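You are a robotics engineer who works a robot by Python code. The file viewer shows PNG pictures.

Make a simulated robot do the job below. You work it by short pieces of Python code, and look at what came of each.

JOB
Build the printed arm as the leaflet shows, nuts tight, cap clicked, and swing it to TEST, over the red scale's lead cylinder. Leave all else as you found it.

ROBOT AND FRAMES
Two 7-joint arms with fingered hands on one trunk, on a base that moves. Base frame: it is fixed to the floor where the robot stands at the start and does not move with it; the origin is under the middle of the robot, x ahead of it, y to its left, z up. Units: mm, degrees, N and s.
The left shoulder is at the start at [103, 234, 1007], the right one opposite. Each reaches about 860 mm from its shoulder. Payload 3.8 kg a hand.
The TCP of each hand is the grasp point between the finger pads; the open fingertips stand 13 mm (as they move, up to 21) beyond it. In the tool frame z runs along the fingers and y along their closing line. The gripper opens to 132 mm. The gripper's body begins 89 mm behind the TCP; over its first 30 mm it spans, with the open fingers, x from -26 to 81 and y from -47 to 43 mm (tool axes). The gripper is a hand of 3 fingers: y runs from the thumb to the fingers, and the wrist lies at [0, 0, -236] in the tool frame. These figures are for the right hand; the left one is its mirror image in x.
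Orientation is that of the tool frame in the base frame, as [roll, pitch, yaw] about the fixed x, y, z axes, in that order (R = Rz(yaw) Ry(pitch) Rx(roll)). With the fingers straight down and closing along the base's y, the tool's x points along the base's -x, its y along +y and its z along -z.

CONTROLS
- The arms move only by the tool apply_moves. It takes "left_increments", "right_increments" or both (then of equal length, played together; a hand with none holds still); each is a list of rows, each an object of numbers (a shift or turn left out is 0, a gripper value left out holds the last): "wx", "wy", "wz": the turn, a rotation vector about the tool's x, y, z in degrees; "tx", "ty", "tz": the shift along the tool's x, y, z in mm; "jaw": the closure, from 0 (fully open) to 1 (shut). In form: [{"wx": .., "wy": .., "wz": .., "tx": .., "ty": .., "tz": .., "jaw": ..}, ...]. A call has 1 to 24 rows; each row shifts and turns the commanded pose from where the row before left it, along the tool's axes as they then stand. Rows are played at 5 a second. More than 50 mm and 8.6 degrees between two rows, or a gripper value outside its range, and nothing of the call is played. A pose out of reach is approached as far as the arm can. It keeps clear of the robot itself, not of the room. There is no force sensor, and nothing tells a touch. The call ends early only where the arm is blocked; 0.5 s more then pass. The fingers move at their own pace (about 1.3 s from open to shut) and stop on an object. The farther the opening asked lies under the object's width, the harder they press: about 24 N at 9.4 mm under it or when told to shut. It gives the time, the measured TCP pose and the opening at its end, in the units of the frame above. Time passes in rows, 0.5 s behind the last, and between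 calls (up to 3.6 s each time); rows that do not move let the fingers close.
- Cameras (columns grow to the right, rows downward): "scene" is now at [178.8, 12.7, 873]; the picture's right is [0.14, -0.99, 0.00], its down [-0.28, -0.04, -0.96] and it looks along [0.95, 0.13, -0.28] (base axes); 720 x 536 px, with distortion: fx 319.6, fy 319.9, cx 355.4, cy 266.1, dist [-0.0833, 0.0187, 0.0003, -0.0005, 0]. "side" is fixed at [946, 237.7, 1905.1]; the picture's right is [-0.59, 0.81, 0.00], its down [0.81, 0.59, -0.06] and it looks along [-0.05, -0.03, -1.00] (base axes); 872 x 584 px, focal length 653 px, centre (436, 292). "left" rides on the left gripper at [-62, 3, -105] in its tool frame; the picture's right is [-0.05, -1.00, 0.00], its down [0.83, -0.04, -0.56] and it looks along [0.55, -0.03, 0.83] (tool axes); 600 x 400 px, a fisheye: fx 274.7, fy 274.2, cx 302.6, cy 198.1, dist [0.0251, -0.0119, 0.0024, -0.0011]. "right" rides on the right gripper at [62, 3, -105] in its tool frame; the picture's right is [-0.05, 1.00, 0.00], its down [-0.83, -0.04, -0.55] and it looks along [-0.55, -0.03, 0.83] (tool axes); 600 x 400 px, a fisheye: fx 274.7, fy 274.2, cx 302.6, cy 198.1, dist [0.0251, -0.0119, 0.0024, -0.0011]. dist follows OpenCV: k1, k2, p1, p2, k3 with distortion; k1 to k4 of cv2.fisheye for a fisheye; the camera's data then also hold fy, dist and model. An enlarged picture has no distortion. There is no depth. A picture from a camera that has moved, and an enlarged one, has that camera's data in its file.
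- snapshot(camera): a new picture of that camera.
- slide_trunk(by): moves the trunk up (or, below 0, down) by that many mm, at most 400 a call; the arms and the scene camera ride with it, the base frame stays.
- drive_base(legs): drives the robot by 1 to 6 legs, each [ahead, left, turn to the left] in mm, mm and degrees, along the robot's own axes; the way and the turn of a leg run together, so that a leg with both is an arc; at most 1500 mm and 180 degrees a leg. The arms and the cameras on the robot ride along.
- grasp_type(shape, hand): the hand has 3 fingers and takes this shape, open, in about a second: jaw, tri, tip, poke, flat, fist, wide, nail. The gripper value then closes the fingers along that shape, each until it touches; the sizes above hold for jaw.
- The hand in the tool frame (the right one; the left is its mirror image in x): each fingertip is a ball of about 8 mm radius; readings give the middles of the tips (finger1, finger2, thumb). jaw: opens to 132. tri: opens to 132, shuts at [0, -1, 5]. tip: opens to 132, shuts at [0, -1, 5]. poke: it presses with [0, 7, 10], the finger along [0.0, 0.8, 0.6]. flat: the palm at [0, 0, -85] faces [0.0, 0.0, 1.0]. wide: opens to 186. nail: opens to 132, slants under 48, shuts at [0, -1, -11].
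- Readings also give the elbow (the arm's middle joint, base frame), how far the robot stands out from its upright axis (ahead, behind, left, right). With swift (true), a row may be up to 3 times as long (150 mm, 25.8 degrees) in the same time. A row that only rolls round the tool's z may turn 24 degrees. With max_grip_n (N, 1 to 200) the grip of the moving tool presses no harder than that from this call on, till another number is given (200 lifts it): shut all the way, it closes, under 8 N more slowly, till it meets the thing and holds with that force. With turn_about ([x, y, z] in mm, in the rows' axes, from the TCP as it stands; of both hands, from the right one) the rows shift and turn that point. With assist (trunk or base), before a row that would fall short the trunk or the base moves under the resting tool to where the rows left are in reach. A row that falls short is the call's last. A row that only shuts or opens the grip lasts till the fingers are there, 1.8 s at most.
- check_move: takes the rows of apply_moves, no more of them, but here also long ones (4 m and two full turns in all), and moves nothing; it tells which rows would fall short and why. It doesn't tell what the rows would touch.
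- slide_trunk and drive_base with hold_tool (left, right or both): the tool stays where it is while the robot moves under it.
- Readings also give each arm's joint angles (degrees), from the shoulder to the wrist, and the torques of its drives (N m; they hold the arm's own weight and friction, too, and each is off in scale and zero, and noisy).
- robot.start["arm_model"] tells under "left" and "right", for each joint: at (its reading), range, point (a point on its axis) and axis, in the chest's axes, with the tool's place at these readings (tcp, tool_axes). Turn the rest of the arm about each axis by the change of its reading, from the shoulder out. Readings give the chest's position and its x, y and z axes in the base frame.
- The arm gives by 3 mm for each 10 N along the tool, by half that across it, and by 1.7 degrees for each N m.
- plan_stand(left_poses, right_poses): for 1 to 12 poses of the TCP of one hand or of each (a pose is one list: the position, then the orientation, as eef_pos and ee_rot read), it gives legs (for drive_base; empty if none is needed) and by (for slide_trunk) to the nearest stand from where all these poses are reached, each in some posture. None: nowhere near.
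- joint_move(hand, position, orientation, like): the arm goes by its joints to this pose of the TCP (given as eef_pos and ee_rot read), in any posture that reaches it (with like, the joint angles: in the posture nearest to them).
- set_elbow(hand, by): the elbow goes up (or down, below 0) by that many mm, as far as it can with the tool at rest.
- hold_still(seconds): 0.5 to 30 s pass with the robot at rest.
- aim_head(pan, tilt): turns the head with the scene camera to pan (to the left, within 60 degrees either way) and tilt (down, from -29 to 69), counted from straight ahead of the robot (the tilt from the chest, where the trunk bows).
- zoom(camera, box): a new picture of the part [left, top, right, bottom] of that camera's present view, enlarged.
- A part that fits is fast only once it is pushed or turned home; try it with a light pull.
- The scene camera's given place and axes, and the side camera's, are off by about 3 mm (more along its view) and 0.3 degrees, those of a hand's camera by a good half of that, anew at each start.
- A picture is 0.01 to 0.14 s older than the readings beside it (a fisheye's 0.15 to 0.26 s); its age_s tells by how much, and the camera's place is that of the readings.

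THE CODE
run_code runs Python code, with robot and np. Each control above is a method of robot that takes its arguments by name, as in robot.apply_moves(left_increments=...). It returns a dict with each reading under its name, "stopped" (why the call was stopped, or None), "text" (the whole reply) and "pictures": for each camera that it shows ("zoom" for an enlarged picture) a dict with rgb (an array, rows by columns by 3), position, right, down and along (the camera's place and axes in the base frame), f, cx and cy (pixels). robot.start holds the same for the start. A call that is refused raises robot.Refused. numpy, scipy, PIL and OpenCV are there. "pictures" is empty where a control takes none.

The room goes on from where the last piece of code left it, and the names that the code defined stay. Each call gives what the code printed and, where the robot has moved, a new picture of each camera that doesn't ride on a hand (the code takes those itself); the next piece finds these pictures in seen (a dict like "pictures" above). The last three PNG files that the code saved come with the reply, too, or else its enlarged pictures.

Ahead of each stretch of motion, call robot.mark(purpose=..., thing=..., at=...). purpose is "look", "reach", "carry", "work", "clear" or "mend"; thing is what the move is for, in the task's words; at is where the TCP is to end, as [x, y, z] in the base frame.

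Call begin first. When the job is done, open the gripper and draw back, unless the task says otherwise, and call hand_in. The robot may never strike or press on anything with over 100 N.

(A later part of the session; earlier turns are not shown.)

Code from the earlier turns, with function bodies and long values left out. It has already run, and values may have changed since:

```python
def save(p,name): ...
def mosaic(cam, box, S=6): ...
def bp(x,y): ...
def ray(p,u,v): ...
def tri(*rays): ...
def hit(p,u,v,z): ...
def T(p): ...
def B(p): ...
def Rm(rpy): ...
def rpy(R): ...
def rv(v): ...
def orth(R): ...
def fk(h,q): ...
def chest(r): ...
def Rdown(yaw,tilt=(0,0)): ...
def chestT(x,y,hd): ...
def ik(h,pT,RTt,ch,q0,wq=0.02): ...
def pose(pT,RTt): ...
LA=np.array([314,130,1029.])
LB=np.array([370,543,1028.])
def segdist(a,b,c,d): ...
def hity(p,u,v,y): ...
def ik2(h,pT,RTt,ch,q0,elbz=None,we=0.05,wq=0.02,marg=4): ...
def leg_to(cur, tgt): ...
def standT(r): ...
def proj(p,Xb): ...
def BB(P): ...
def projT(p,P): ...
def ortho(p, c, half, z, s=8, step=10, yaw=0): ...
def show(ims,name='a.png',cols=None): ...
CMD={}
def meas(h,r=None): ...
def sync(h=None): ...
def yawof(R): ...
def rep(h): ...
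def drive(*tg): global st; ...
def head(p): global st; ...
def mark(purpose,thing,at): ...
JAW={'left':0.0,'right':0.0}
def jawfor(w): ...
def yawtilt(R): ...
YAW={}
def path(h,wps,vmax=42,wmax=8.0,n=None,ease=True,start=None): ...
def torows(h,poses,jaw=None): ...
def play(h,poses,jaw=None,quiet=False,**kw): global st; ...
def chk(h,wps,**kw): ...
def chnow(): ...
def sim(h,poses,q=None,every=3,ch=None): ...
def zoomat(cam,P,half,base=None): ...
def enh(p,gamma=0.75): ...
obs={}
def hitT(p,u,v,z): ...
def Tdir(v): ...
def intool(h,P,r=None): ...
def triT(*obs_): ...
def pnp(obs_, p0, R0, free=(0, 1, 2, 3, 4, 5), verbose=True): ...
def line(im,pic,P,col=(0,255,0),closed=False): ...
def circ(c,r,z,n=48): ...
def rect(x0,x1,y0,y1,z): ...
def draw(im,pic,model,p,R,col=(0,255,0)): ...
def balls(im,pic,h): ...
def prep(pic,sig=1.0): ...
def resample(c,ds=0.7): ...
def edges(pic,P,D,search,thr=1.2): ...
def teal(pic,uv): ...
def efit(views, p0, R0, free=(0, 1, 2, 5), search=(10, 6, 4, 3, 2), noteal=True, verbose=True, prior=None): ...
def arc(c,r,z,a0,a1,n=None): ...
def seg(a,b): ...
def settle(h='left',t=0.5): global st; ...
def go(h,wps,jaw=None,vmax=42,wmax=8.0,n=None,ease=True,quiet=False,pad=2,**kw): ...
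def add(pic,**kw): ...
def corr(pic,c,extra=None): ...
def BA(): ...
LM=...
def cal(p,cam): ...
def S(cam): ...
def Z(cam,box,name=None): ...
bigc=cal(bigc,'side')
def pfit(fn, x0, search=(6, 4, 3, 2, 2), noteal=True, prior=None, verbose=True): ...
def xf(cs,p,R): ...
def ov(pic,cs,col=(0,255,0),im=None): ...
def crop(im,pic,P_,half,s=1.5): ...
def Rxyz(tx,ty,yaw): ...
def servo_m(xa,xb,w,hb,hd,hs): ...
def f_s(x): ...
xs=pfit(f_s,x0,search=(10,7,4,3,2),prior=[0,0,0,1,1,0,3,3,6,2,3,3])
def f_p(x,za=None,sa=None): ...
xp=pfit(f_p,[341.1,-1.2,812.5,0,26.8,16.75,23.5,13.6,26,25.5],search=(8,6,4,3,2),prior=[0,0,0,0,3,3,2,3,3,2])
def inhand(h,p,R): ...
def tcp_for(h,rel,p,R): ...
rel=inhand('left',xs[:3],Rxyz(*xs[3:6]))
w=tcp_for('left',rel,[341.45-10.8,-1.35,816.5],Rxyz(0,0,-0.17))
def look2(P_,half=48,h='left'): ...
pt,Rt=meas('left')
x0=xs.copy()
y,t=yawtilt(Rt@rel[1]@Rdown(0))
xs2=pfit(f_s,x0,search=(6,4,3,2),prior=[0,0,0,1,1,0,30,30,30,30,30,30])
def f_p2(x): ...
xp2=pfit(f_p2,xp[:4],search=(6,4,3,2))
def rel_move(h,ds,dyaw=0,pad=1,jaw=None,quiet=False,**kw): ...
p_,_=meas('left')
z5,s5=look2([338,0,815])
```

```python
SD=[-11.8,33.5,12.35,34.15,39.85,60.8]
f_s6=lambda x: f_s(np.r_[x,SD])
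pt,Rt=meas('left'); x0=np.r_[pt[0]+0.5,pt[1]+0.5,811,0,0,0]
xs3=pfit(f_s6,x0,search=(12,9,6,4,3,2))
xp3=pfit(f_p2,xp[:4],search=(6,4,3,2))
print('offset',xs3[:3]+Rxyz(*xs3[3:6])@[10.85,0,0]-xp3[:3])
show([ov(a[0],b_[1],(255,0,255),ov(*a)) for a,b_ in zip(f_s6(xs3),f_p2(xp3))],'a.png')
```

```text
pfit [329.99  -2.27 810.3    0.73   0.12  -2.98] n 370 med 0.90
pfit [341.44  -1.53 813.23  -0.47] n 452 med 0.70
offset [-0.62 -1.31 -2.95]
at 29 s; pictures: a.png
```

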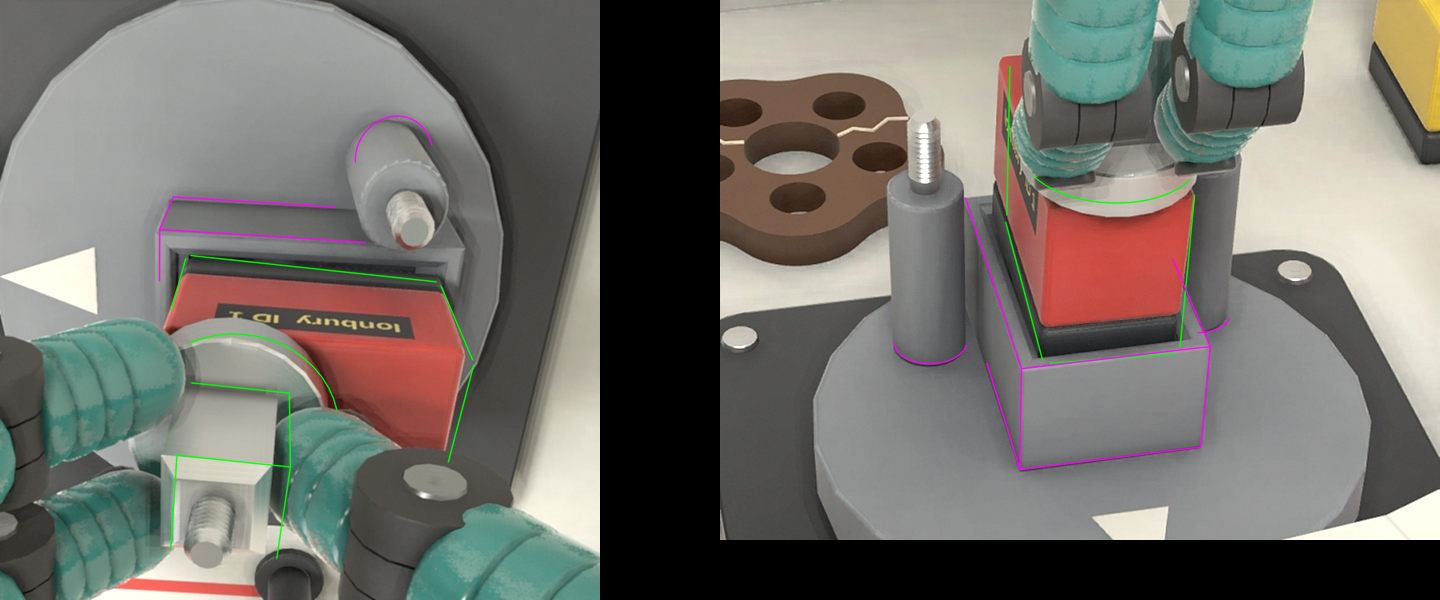

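```python
def shifted(pic,x):
    q=dict(pic); Rc=np.array([pic['right'],pic['down'],pic['along']],float).T
    q['position']=pic['position']+Rc@np.array([x[0],x[1],x[2] if len(x)>2 else 0]); return q
def register(pic,curves,search=(8,5,3,2),n=2,verbose=True):
    prep(pic); teal(pic,np.zeros((1,2)))
    x=pfit(lambda x:[(shifted(pic,x),curves)],np.zeros(n),search=search,verbose=verbose); return shifted(pic,x)
v=f_p2(xp[:4]); z5=register(z5,v[0][1]); s5=register(s5,v[1][1])
xs3=pfit(f_s6,[330.6,-1.6,810.5,0,-2.8,0],search=(8,6,4,3,2))
print('offset',xs3[:3]+Rxyz(*xs3[3:6])@[10.85,0,0]-xp[:3])
show([ov(a[0],b_[1],(255,0,255),ov(*a)) for a,b_ in zip(f_s6(xs3),f_p2(xp[:4]))],'a.png')
```

```text
pfit [ 0.27 -0.55] n 153 med 0.67
pfit [ 0.05 -0.02] n 331 med 0.36
pfit [330.86  -1.42 808.54   1.73  -2.15   0.28] n 459 med 0.41
offset [ 0.14  0.06 -3.48]
at 29 s; pictures: a.png
```

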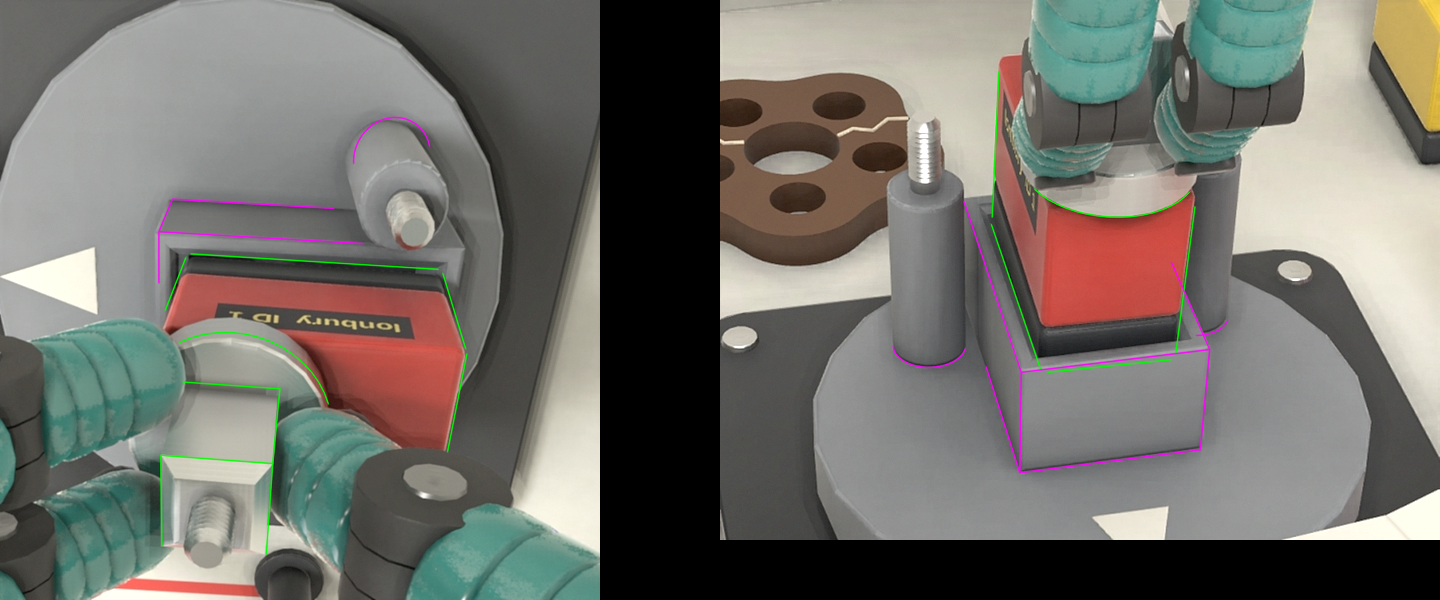

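```python
mark('work','red servo',[330.6,-1.4,845])
rel_move('left',[(1.8,1.5,0),(0,0,-2),(0,0,-3)],max_grip_n=30,pad=1)
for k in range(2):
    p_,_=meas('left'); e=p_[2]-CMD['left'][0][2]
    if e<2.5: rel_move('left',[(0,0,-4),(0,0,-3.5)],pad=1)
z5,s5=look2([338,0,815]); show([enh(z5),enh(s5)],'a.png')
```

```text
left p [332.8  -1.6 856.4] yaw 89.4 zax [-0.05 -0.   -1.  ] err [ 0.4 -0.3 -1.9] [-0.  -0.1 -0.1] w 9.7 t 30.5 stopped None
   q [88.7, 42.8, -88.6, 85.3, -86.1, 72.2, 88.8] elb [ 315.  283. 1182.] tips [[-11.5, 14.2, 5.7], [12.3, 16.2, 6.5], [-0.2, -11.5, 3.1]]
left p [333.1  -1.6 849.7] yaw 89.4 zax [-0.05  0.   -1.  ] err [ 0.8 -0.3 -1.1] [ 0.2 -0.  -0.1] w 9.7 t 31.2 stopped None
   q [88.1, 42.3, -88.8, 84.8, -86.5, 71.6, 88.6] elb [ 315.  280. 1179.] tips [[-12.4, 16.0, 6.1], [12.3, 16.2, 6.5], [-0.2, -11.5, 3.1]]
left p [333.3  -2.1 845.7] yaw 89.4 zax [-0.05 -0.   -1.  ] err [ 0.9 -0.8  2.4] [-0.1  0.1 -0.1] w 9.9 t 32.1 stopped None
   q [87.6, 42.2, -88.9, 84.2, -86.6, 71.3, 88.1] elb [ 313.  283. 1175.] tips [[-12.4, 16.0, 6.1], [12.3, 16.2, 6.5], [-0.2, -11.5, 3.1]]
at 32 s; pictures: scene, side, a.png
```

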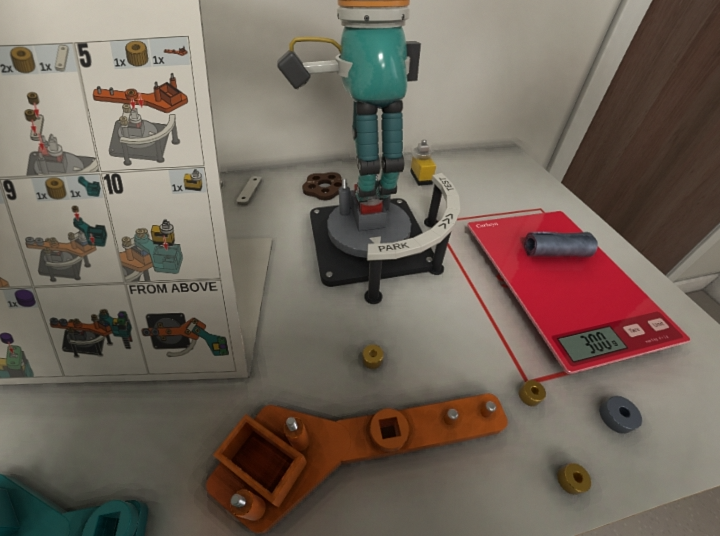

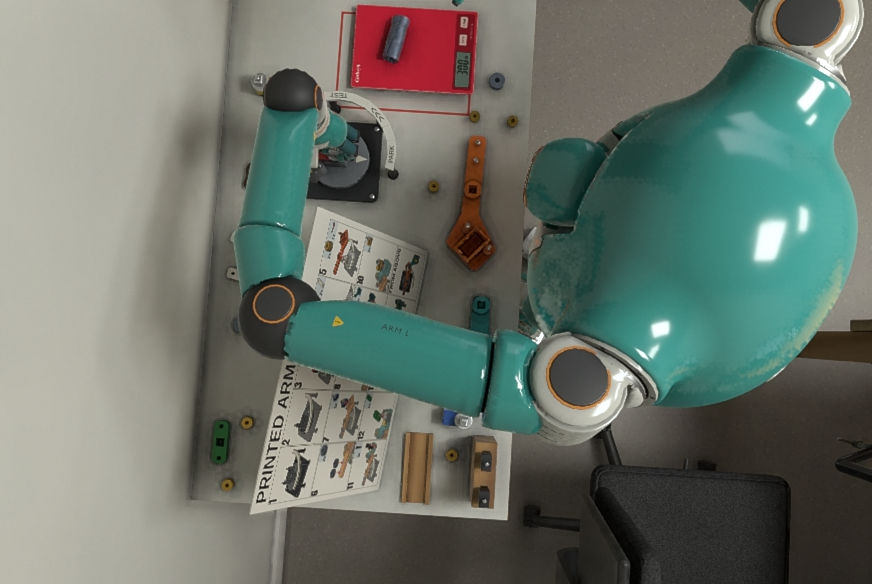

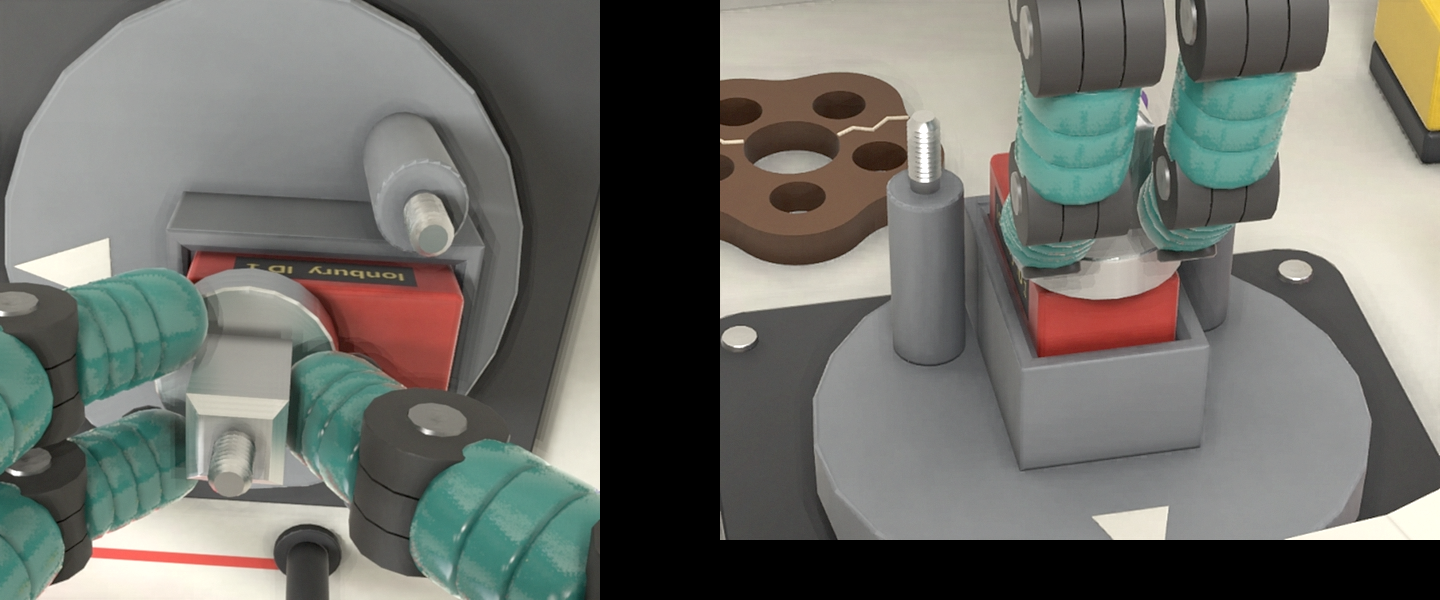

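```python
rel_move('left',[(-0.5,0.3,-2.5)],pad=1)
za=zoomat('scene',[338,0,815],48)
rel_move('left',[(0,0,4),(0,0,3),(0,0,3)],pad=1)
zb_=zoomat('scene',[338,0,815],48)
show([enh(za)[150:450,200:550],enh(zb_)[150:450,200:550]],'a.png')
```

```text
left p [333.2  -2.3 845.6] yaw 89.3 zax [-0.05 -0.01 -1.  ] err [ 1.3 -1.3  4.8] [-0.2 -0.1 -0.2] w 10.0 t 32.5 stopped None
   q [87.5, 42.0, -88.9, 84.1, -86.7, 71.3, 88.2] elb [ 313.  283. 1175.] tips [[-12.4, 16.0, 6.1], [12.3, 16.2, 6.5], [-0.2, -11.5, 3.1]]
left p [333.7  -2.8 849.4] yaw 89.4 zax [-0.05  0.   -1.  ] err [ 1.8 -1.7 -1.4] [ 0.1 -0.3 -0.1] w 9.9 t 33.6 stopped None
   q [88.1, 42.3, -88.8, 84.9, -86.8, 71.6, 88.9] elb [ 316.  279. 1179.] tips [[-11.3, 15.2, 5.9], [12.0, 14.4, 5.9], [-0.2, -11.5, 3.1]]
at 34 s; pictures: scene, side, a.png
```

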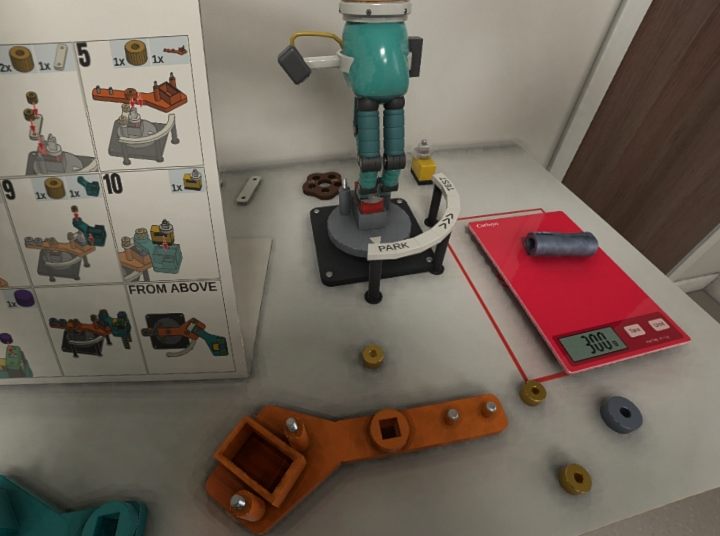

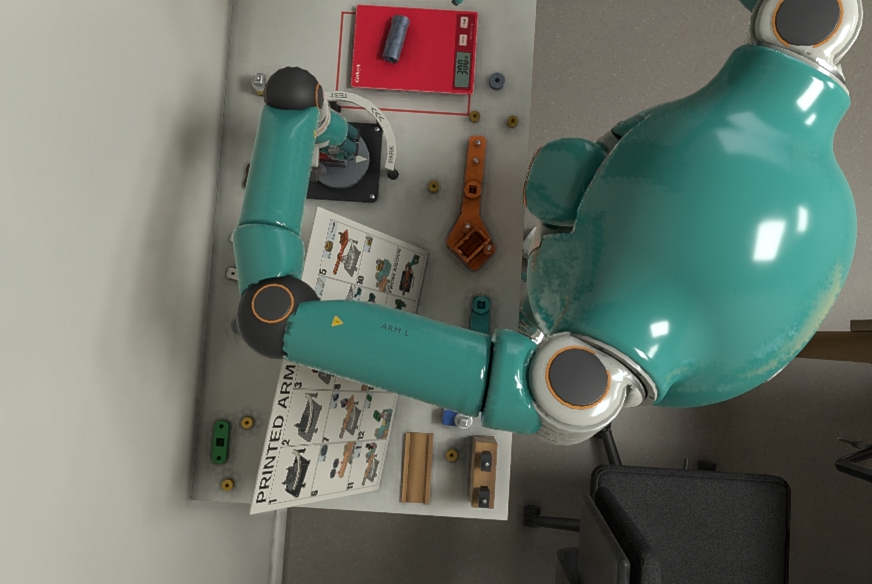

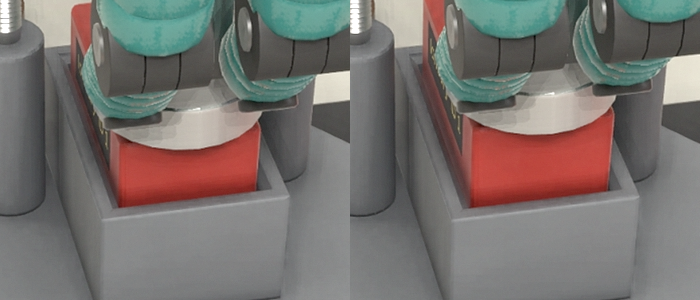

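```python
rel_move('left',[(-0.5,0.5,-4),(0,0,-4)],pad=1)
mark('clear','red servo',[345,10,905])
rel_move('left',[(0,0,2),(0,0,0),(0,0,8),(0,0,22),(2,2,22),(3,3,10)],jaw=[None,jawfor(36)],pad=2)
sc=S('scene'); save(sc,'a.png')
zs_=zoomat('scene',[338,0,820],48); zl=zoomat('left',[338,0,820],48); obs['servo_in']=(zl,zs_)
show([enh(zl),enh(zs_)],'a.png')
sd=S('side')
print('wall/table gap', [hitT(bigc,u,v,760.5).round(1) for u,v in [(206,1300),(196,1300),(190,1300),(282,372)]])
show([ortho(bigc,(477,185),75,766.5,6)],'b.png')
```

```text
left p [332.1   0.3 846.2] yaw 89.2 zax [-0.05 -0.   -1.  ] err [0.7 0.8 3.4] [-0.1 -0.2 -0.3] w 10.0 t 34.4 stopped None
   q [87.5, 42.2, -88.9, 84.7, -87.0, 71.2, 88.6] elb [ 318.  284. 1177.] tips [[-11.3, 15.2, 5.9], [12.0, 14.4, 5.9], [-0.2, -11.5, 3.1]]
left p [336.7   5.  904.6] yaw 89.3 zax [-0.04 -0.   -1.  ] err [ 0.3  0.6 -2.2] [-0.  -0.4 -0.2] w 35.8 t 36.7 stopped None
   q [92.1, 46.3, -86.2, 88.3, -83.4, 76.3, 88.8] elb [ 318.  296. 1208.] tips [[-11.6, 26.5, 5.0], [11.5, 25.8, 6.2], [-0.4, -27.2, 3.1]]
wall/table gap [array([546.5, 110.9, 760.5]), array([549.4, 111.1, 760.5]), array([551.2, 111.2, 760.5]), array([ 547.7, -168.9,  760.5])]
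at 37 s; pictures: scene, side, a.png, b.png
```

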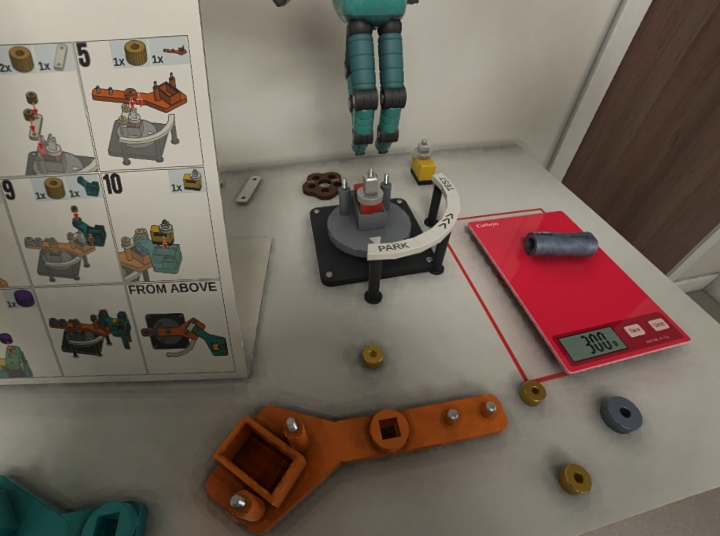

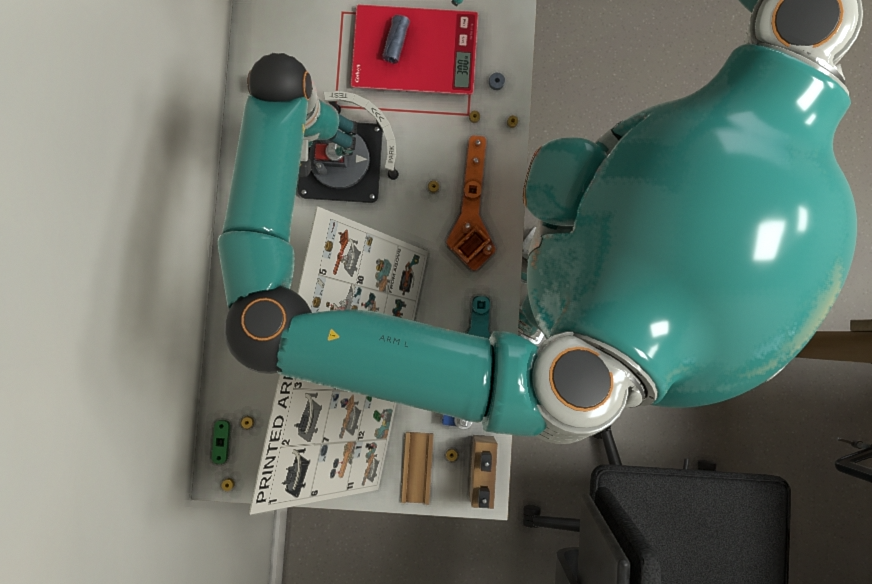

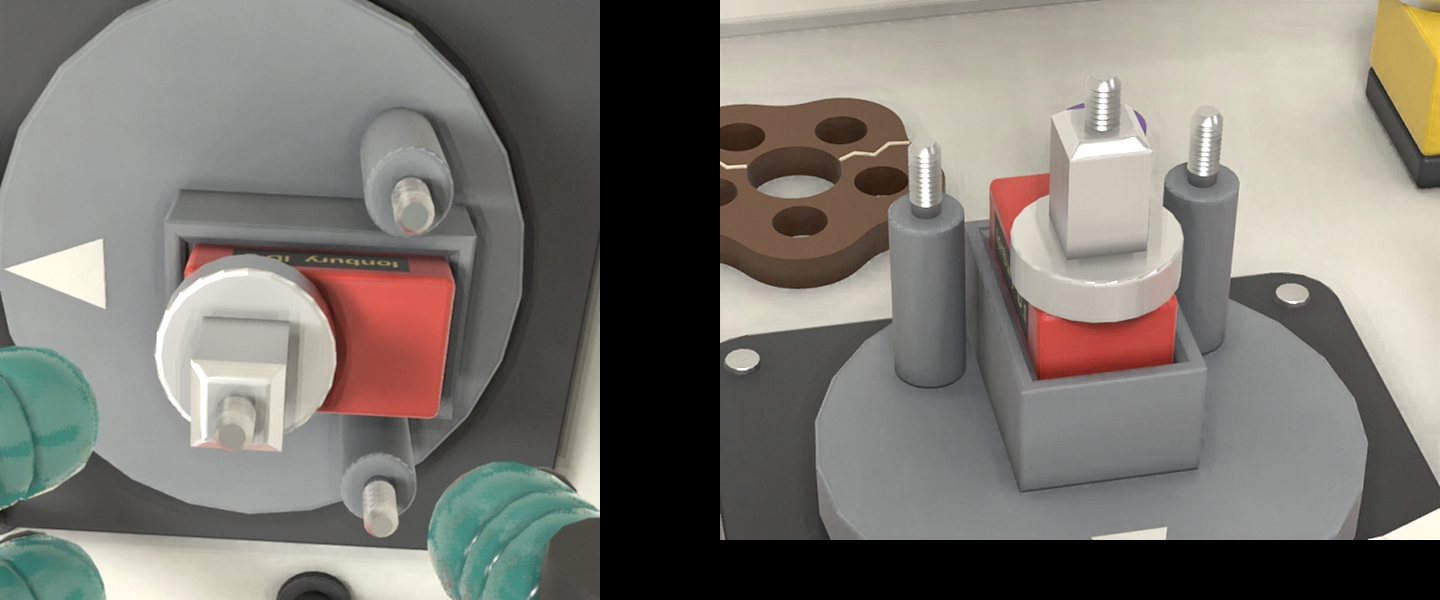

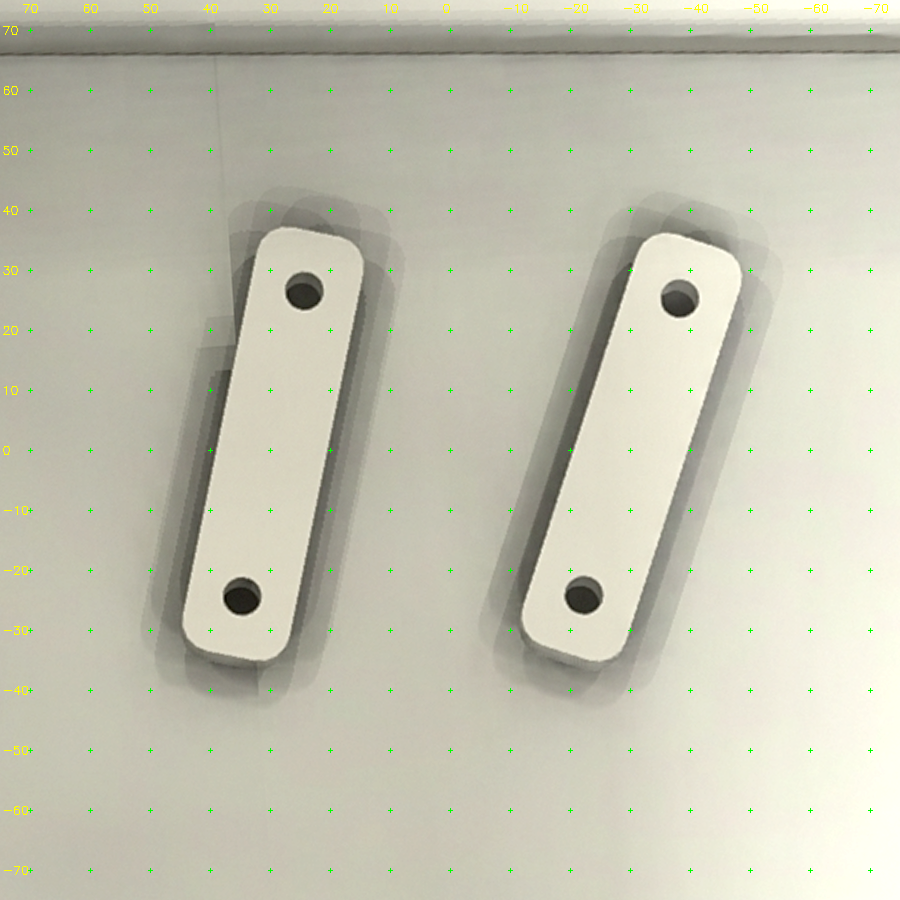

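```python
def hitX(p,u,v,X):
    o,d=ray(p,u,v); o=T(o); d=Tdir(d); return o+d*(X-o[0])/d[0]
for q in [(277,68),(289,47),(300,88),(421,60),(339,5),(411,5)]: print(q,(hitX(sc,*q,329)-[333.3,-2.1,845.7]).round(0))
print(triT((zl,(413,219)),(zs_,(925-720,141))),triT((zl,(381,523)),(zs_,(1208-720,110))),triT((zl,(231,436)),(zs_,(1104-720,79))))
mark('reach','strap',[459,161,768])
st=robot.grasp_type(shape='nail',hand='left'); JAW['left']=0; rep('left')
```

```text
(277, 68) [ -4.  86. 122.]
(289, 47) [ -4.  74. 136.]
(300, 88) [ -4.  68. 104.]
(421, 60) [ -4. -40. 122.]
(339, 5) [ -4.  32. 163.]
(411, 5) [ -4. -26. 163.]
(array([354.22,  24.29, 840.18]), array([0.6, 0.6])) (array([354.53, -27.05, 840.06]), array([0.07, 0.07])) (array([329.87,  -1.39, 863.04]), array([0.46, 0.46]))
left p [336.6   5.  904.2] yaw 89.3 zax [-0.04  0.   -1.  ] err [ 0.2  0.5 -2.6] [ 0.1 -0.4 -0.2] w 131.7 t 37.6 stopped None
   q [92.1, 46.3, -86.2, 88.2, -83.4, 76.3, 88.7] elb [ 318.  296. 1208.] tips [[-12.5, 73.0, 5.5], [11.8, 73.0, 6.6], [0.2, -73.0, 4.7]]
at 38 s; pictures: scene, side
```

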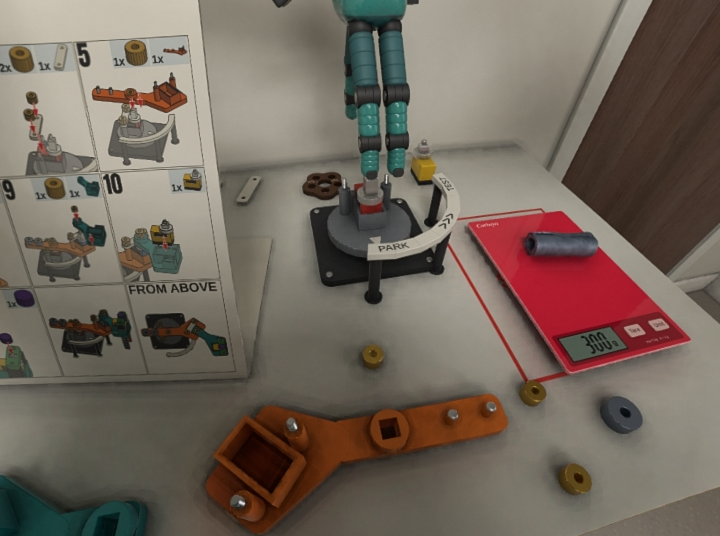

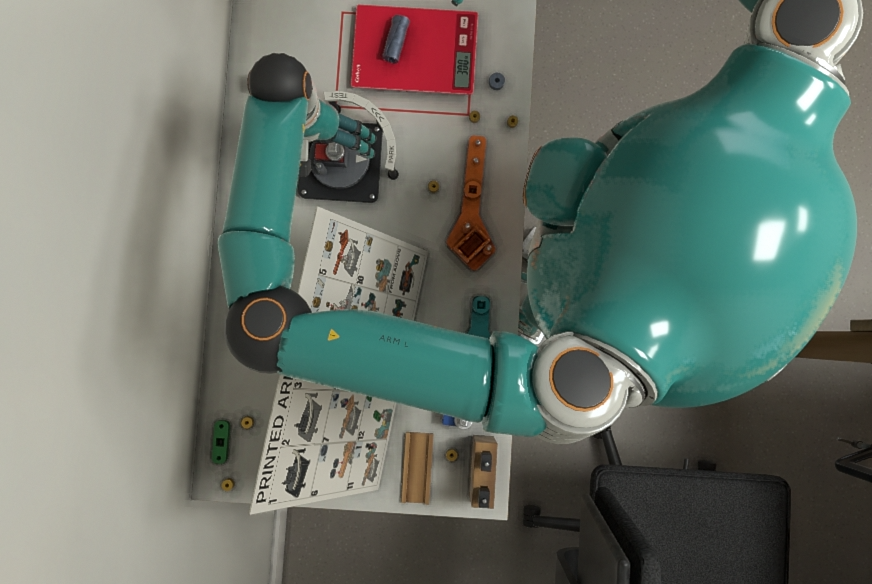

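```python
s1c=(LM['s1a']+LM['s1b'])/2; d=LM['s1a']-LM['s1b']; a1=np.degrees(np.arctan2(d[1],d[0])); u1=np.array([np.cos(np.radians(a1)),np.sin(np.radians(a1)),0]); g1=s1c-19.5*u1; print(s1c,a1,g1)
wp=[([400,70,900],35,(0,0)),([450,152,850],a1+3),([g1[0],g1[1],800],a1)]
poses,y=path('left',wp+[([g1[0],g1[1],762],a1)]); sim('left',poses)
print([round(p[0]+max(82*np.cos(np.radians(yawof(R)))+15*abs(np.sin(np.radians(yawof(R)))),40)) for p,R in poses])
```

```text
[477.16 154.77 766.94] -17.953050271484656 [458.61 160.78 766.94]
0 [342.   9. 907.] [ 92.  47. -86.  88. -83.  77.  84.] 0.0 elb [ 319.  298. 1209.] clr 141.0
3 [369.  34. 905.] [ 91.  51. -86.  88. -85.  76.  58.] 0.0 elb [ 321.  321. 1209.] clr 139.0
6 [395.  63. 901.] [ 89.  55. -86.  88. -86.  76.  31.] 0.0 elb [ 321.  345. 1208.] clr 140.0
9 [417.  96. 893.] [ 87.  59. -85.  88. -86.  75.   3.] 0.0 elb [ 320.  369. 1205.] clr 140.0
12 [438. 134. 872.] [ 83.  62. -85.  86. -87.  73. -25.] 0.0 elb [ 317.  393. 1196.] clr 130.0
15 [459. 161. 780.] [ 75.  58. -87.  76. -89.  64. -44.] 0.0 elb [ 315.  388. 1147.] clr 74.0
16 [459. 161. 762.] [ 73.  56. -88.  74. -90.  62. -45.] 0.0 elb [ 314.  383. 1136.] clr 63.0
[382, 391, 402, 420, 437, 453, 467, 480, 491, 500, 507, 513, 521, 530, 540, 541, 541]
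at 38 s; pictures: none, as the robot has not moved
```

```python
def clr(h='left'):
    q=np.array(st[h+'_joint angles']); cp,cR=chnow(); pts=fk(h,q)[2]@cR.T+cp; return segdist(pts[3],pts[5],LA,LB)
go('left',wp,jaw=jawfor(30),vmax=34); print('clr',clr())
zl=zoomat('left',s1c,52); zs_=zoomat('scene',s1c+[0,0,15],52)
def rrect(L,W,r,z):
    return np.vstack([arc((L-r,W-r),r,z,0,90,5),arc((-L+r,W-r),r,z,90,180,5),arc((-L+r,-W+r),r,z,180,270,5),arc((L-r,-W+r),r,z,270,360,5),[[L,W-r,z]]])
STRAP=[rrect(36,9,5.5,0),circ((26,0),3.25,0,20),circ((-26,0),3.25,0,20)]
ps,Rs=efit([(zl,STRAP)],s1c-[0,0,1],rv([0,0,a1]),search=(10,7,4,3,2))
show([balls(ov(zl,xf(STRAP,ps,Rs)),zl,'left'),balls(ov(zs_,xf(STRAP,ps,Rs)),zs_,'left')],'a.png')
```

```text
left p [461.1 162.8 798.5] yaw -17.9 zax [ 0.01  0.   -1.  ] err [ 2.5  2.  -1.5] [ 0.2 -0.4  0.1] w 30.8 t 41.3 stopped None
   q [76.8, 59.4, -88.5, 78.1, -88.5, 64.8, -43.3] elb [ 316.  391. 1160.] tips [[-12.5, 23.0, -10.5], [12.2, 22.8, -10.8], [-0.1, -24.2, -11.5]]
clr 86.11796843502583
fit [478.53 154.47 765.89] yaw -17.97 tilt [0. 0.] n 274 / 274 med 0.06
at 41 s; pictures: scene, side, a.png
```

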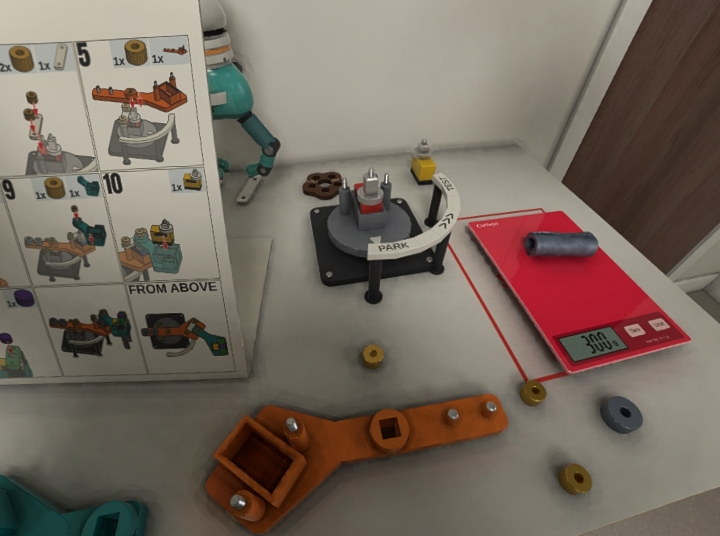

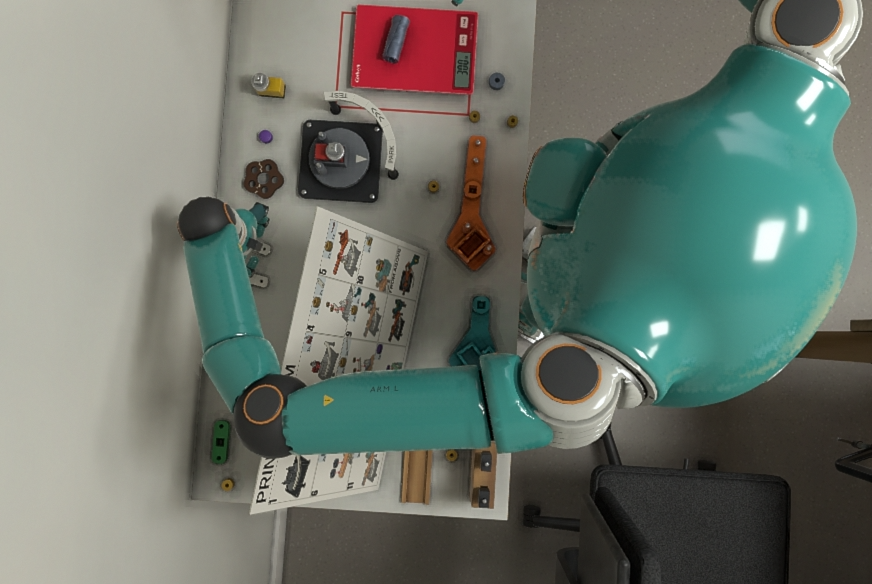

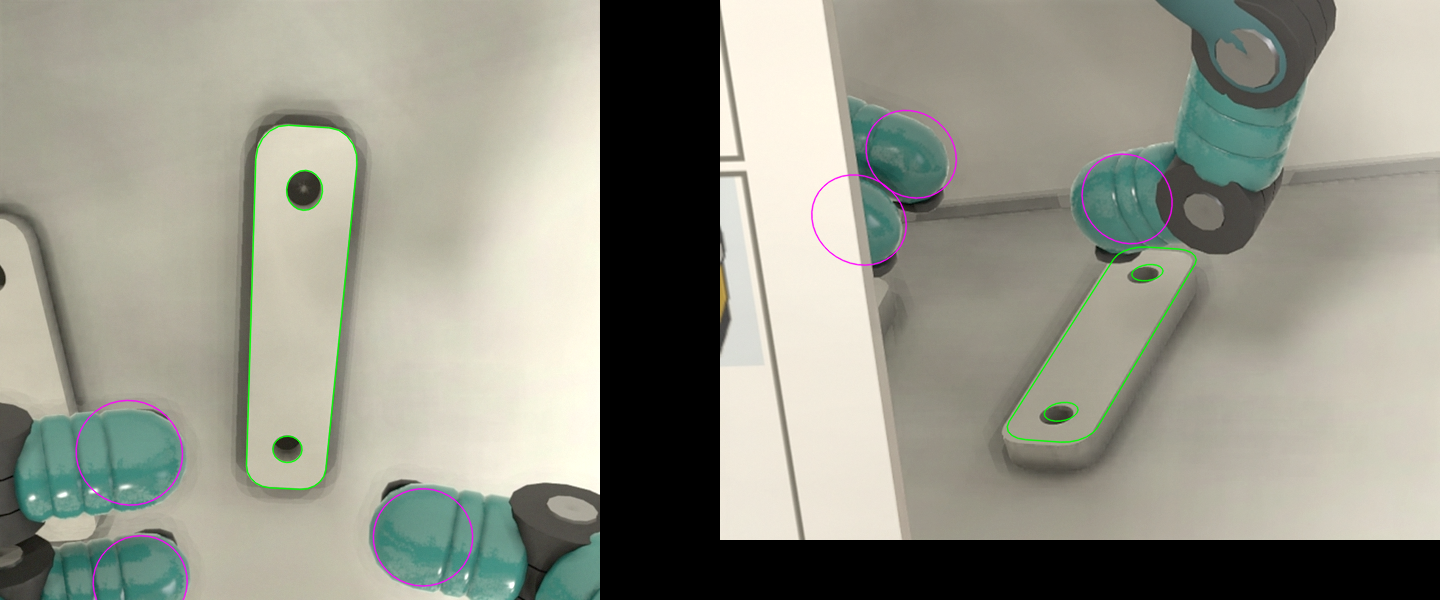

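```python
def hit_tool(pic,u,v,x,h='left'):
    o,d=ray(pic,u,v); p,R=meas(h); o=R.T@(T(o)-p); d=R.T@Tdir(d); return o+d*(x-o[0])/d[0]
print('knuckle',hit_tool(zs_,483,211,9),'nail',hit_tool(zs_,394,262,5),hit_tool(zs_,376,252,3),'ball',hit_tool(zs_,397,203,0),'k2',hit_tool(zs_,527,58,11))
print('fnail',hit_tool(zs_,205,211,-7),hit_tool(zs_,160,277,17))
def goerr(h,wps,**kw):
    # go to wps in measured coordinates, assuming the present tracking error persists
    sync(h); go(h,wps,**kw)
u1=Rs[:,0]; g=ps-19.5*u1; a1=yawof(Rs@Rdown(0)); g=g-Rdown(a1)@np.array([0,-0.6,0])
goerr('left',[([g[0],g[1],770],a1,(0,0)),([g[0],g[1],763],a1)],vmax=12,pad=1); print(clr())
```

```text
knuckle [  9.   -42.58 -15.52] nail [  5.   -20.97  -1.  ] [  3.   -16.91  -1.62] ball [ -0.   -22.1  -10.51] k2 [ 11.   -57.64 -46.86]
fnail [-7.   20.64 -1.71] [17.   19.52 -1.99]
left p [458.6 158.6 763.3] yaw -18.4 zax [-0. -0. -1.] err [-1.6 -2.5  0.3] [-0.1  0.3 -0.4] w 30.8 t 42.5 stopped None
   q [73.8, 55.8, -88.7, 73.5, -89.0, 62.2, -45.4] elb [ 315.  380. 1136.] tips [[-12.5, 23.0, -10.5], [12.2, 22.8, -10.8], [-0.1, -24.2, -11.5]]
64.13006796269661
at 42 s; pictures: scene, side
```

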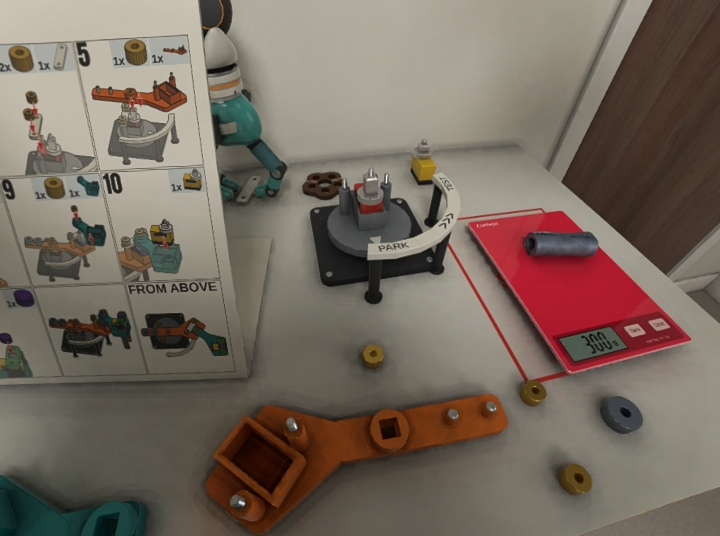

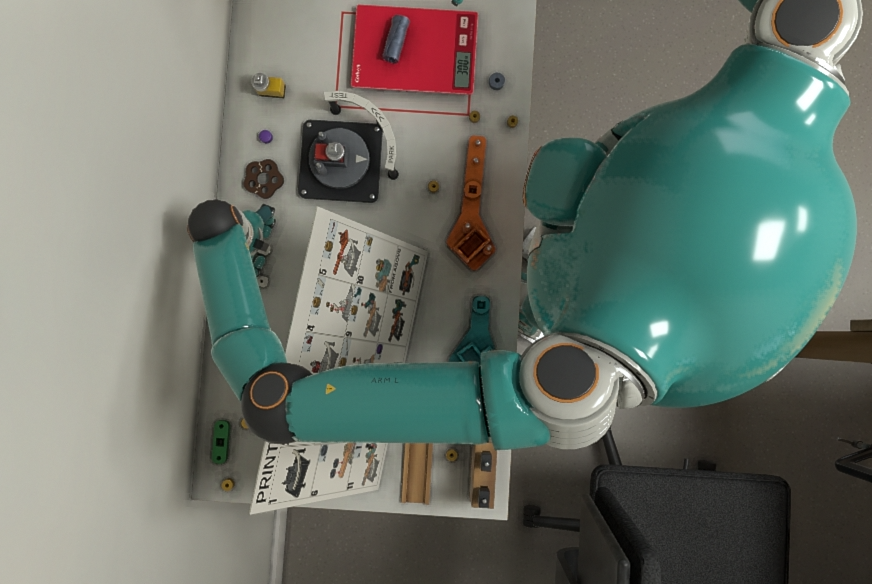

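```python
LOG=[]
_play=play
def play(h,poses,jaw=None,quiet=False,**kw):
    q0=st[h+'_joint angles']; c0=CMD[h][0].copy(); m0=meas(h)[0]
    try: _play(h,poses,jaw,quiet,**kw)
    finally: LOG.append(dict(h=h,t=st['time'],q0=q0,q1=st[h+'_joint angles'],c0=c0,m0=m0,c1=CMD[h][0].copy(),m1=meas(h)[0],poses=poses))
rel_move('left',[(0.8,1.2,-3),(0,0,-2.5),(0,0,0)],jaw=[None,None,1.0],pad=0,max_grip_n=5)
mark('carry','strap',[354.4,18,832])
rel_move('left',[(0,0,8),(0,0,8),(0,0,8)],pad=2)
pt,Rt=meas('left'); zl=zoomat('left',pt+19.5*u1,52); zs_=zoomat('scene',pt+19.5*u1,52)
ps,Rs=efit([(zl,STRAP)],pt+19.5*u1+[0,0,7],rv([0,0,a1]),free=range(6),search=(14,10,7,4,3,2))
show([balls(ov(zl,xf(STRAP,ps,Rs)),zl,'left'),ov(zs_,xf(STRAP,ps,Rs))],'a.png'); print(intool('left',ps))
```

```text
left p [460.2 158.6 758. ] yaw -18.4 zax [-0.01 -0.   -1.  ] err [-0.8 -3.6  0.5] [-0.2  0.3 -0.4] w 13.7 t 44.4 stopped None
   q [73.4, 55.3, -88.7, 72.7, -89.1, 61.7, -45.7] elb [ 313.  382. 1136.] tips [[-11.9, 14.1, -11.4], [12.3, 13.4, -10.7], [0.0, -17.4, -12.5]]
left p [458.7 161.  781.2] yaw -18.3 zax [-0. -0. -1.] err [-2.3 -1.3 -0.3] [-0.1  0.3 -0.3] w 12.0 t 45.5 stopped None
   q [75.1, 57.8, -88.1, 76.0, -88.7, 63.7, -44.6] elb [ 312.  386. 1152.] tips [[-11.9, 12.9, -10.4], [12.1, 12.0, -11.5], [0.0, -17.4, -12.5]]
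fit [477.94 153.32 798.41] yaw -15.80 tilt [  2.25 -11.9 ] n 168 / 274 med 0.25
[-20.61  -1.3  -17.28]
at 46 s; pictures: scene, side, a.png
```

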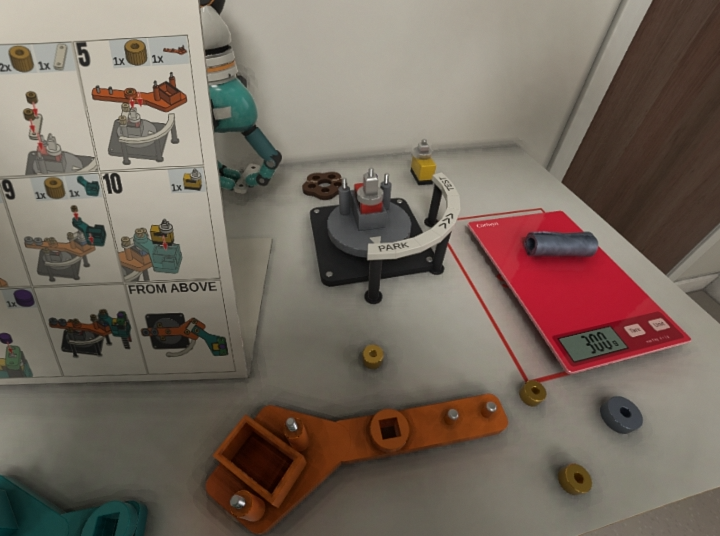

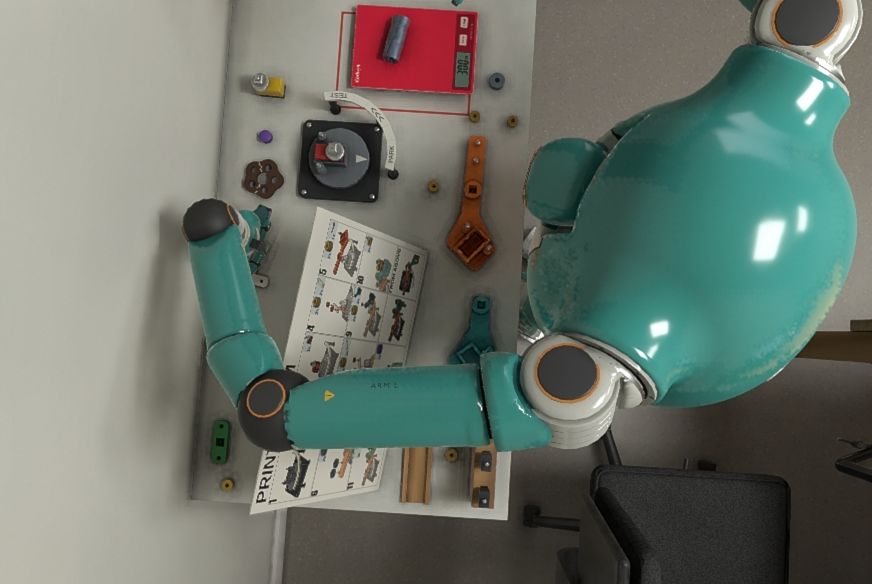

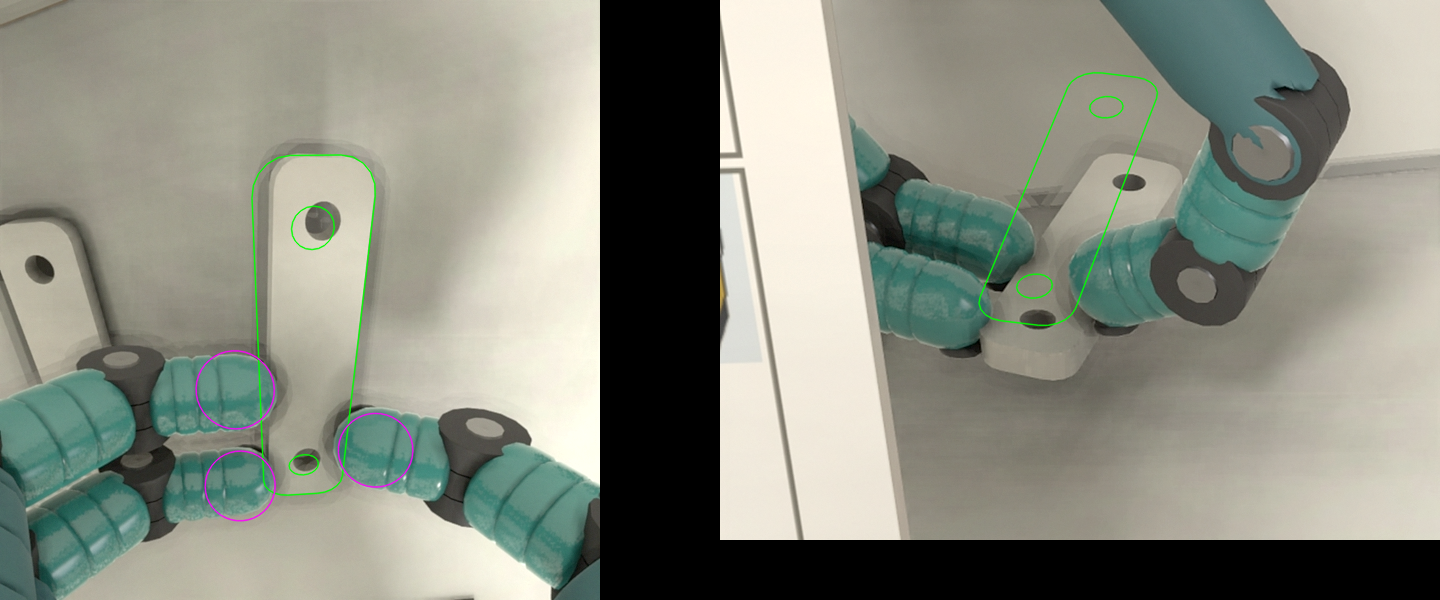

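```python
hA,eA=triT((zl,(322,220)),(zs_,(409,182))); hB,eB=triT((zl,(305,460)),(zs_,(317,319))); print(hA,eA,hB,eB,np.linalg.norm(hA-hB))
def frame2(a,b):
    x=(a-b)/np.linalg.norm(a-b); y=np.cross([0,0,1.],x); y/=np.linalg.norm(y); return (a+b)/2,np.array([x,y,np.cross(x,y)]).T
ps,Rs=efit([(zl,STRAP)],*frame2(hA,hB),free=range(6),search=(7,5,4,3,2))
ps2,Rs2=efit([(zl,STRAP),(zs_,STRAP)],ps,Rs,free=range(6),search=(5,4,3,2))
show([ov(zl,xf(STRAP,ps,Rs)),ov(zs_,xf(STRAP,ps,Rs))],'a.png'); print(intool('left',ps))
```

```text
[500.24 144.79 787.77] [0.28 0.28] [450.66 160.98 788.  ] [0.24 0.24] 52.15600736504173
fit [476.06 152.67 790.13] yaw -17.47 tilt [ 4.65 -3.71] n 206 / 274 med 0.23
fit [476.   152.52 790.07] yaw -16.99 tilt [ 6.24 -4.54] n 284 / 548 med 0.53
[-19.06  -2.48  -8.99]
at 46 s; pictures: a.png
```

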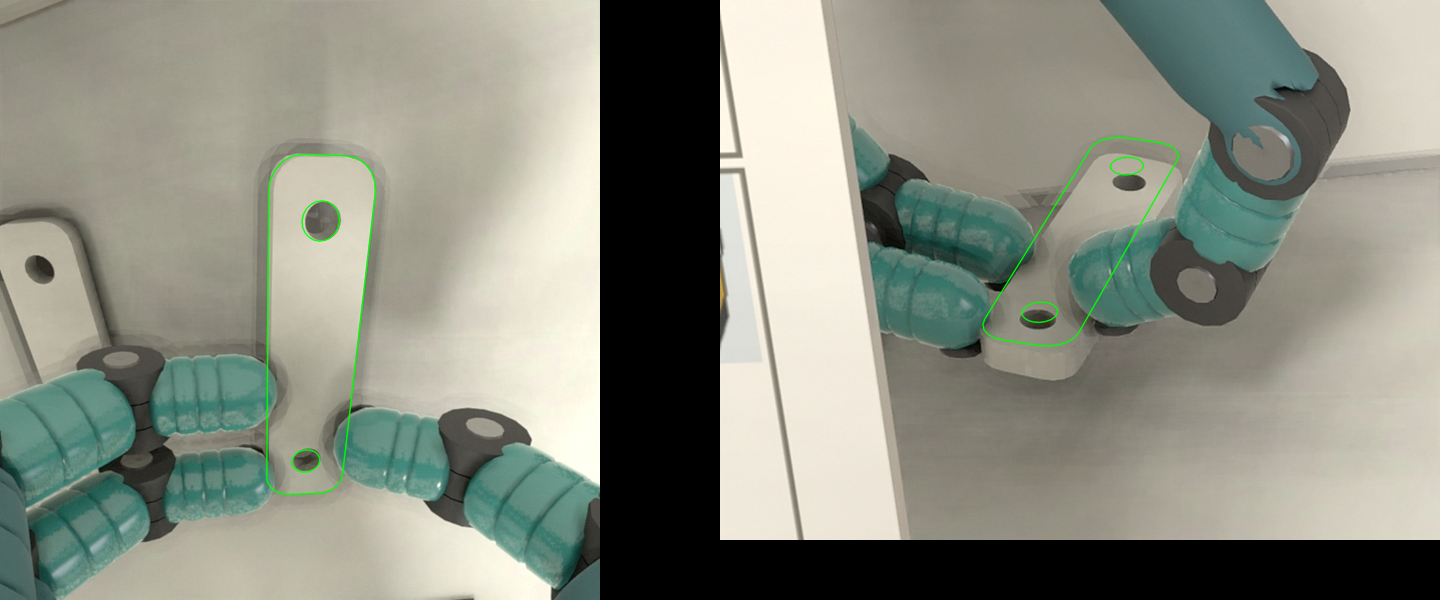

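```python
relS=inhand('left',*frame2(hA,hB)); print(relS[0])
STUD=[np.array([354.4,24.6,840.1]),np.array([354.5,-27.1,840.1])]
pc,Rc=frame2(STUD[1],STUD[0]); 
w=tcp_for('left',relS,pc+[0,0,6+7],Rc); print(w)
go('left',[([452,150,830],-22),([415,80,885],-55),(w[0]+[6,6,36],w[1]+4,w[2]),(w[0]+[0,0,18],w[1],w[2]),w],vmax=26)
zl,zs_=look2(pc+[0,0,5],45); show([enh(zl),enh(zs_)],'a.png')
```

```text
[-18.42  -2.46  -6.74]
(array([356.92,  17.16, 846.33]), np.float64(-90.10154705788456), array([-0.05,  0.2 ]))
left p [354.5  15.8 844.5] yaw -90.3 zax [-0.01  0.   -1.  ] err [-2.4 -1.4 -1.8] [ 0.2  0.2 -0.2] w 12.0 t 48.6 stopped None
   q [85.8, 45.1, -86.6, 86.0, -90.9, 72.5, -91.7] elb [ 321.  300. 1171.] tips [[-11.9, 11.9, -11.1], [12.1, 12.0, -11.5], [0.0, -17.4, -12.5]]
at 49 s; pictures: scene, side, a.png
```

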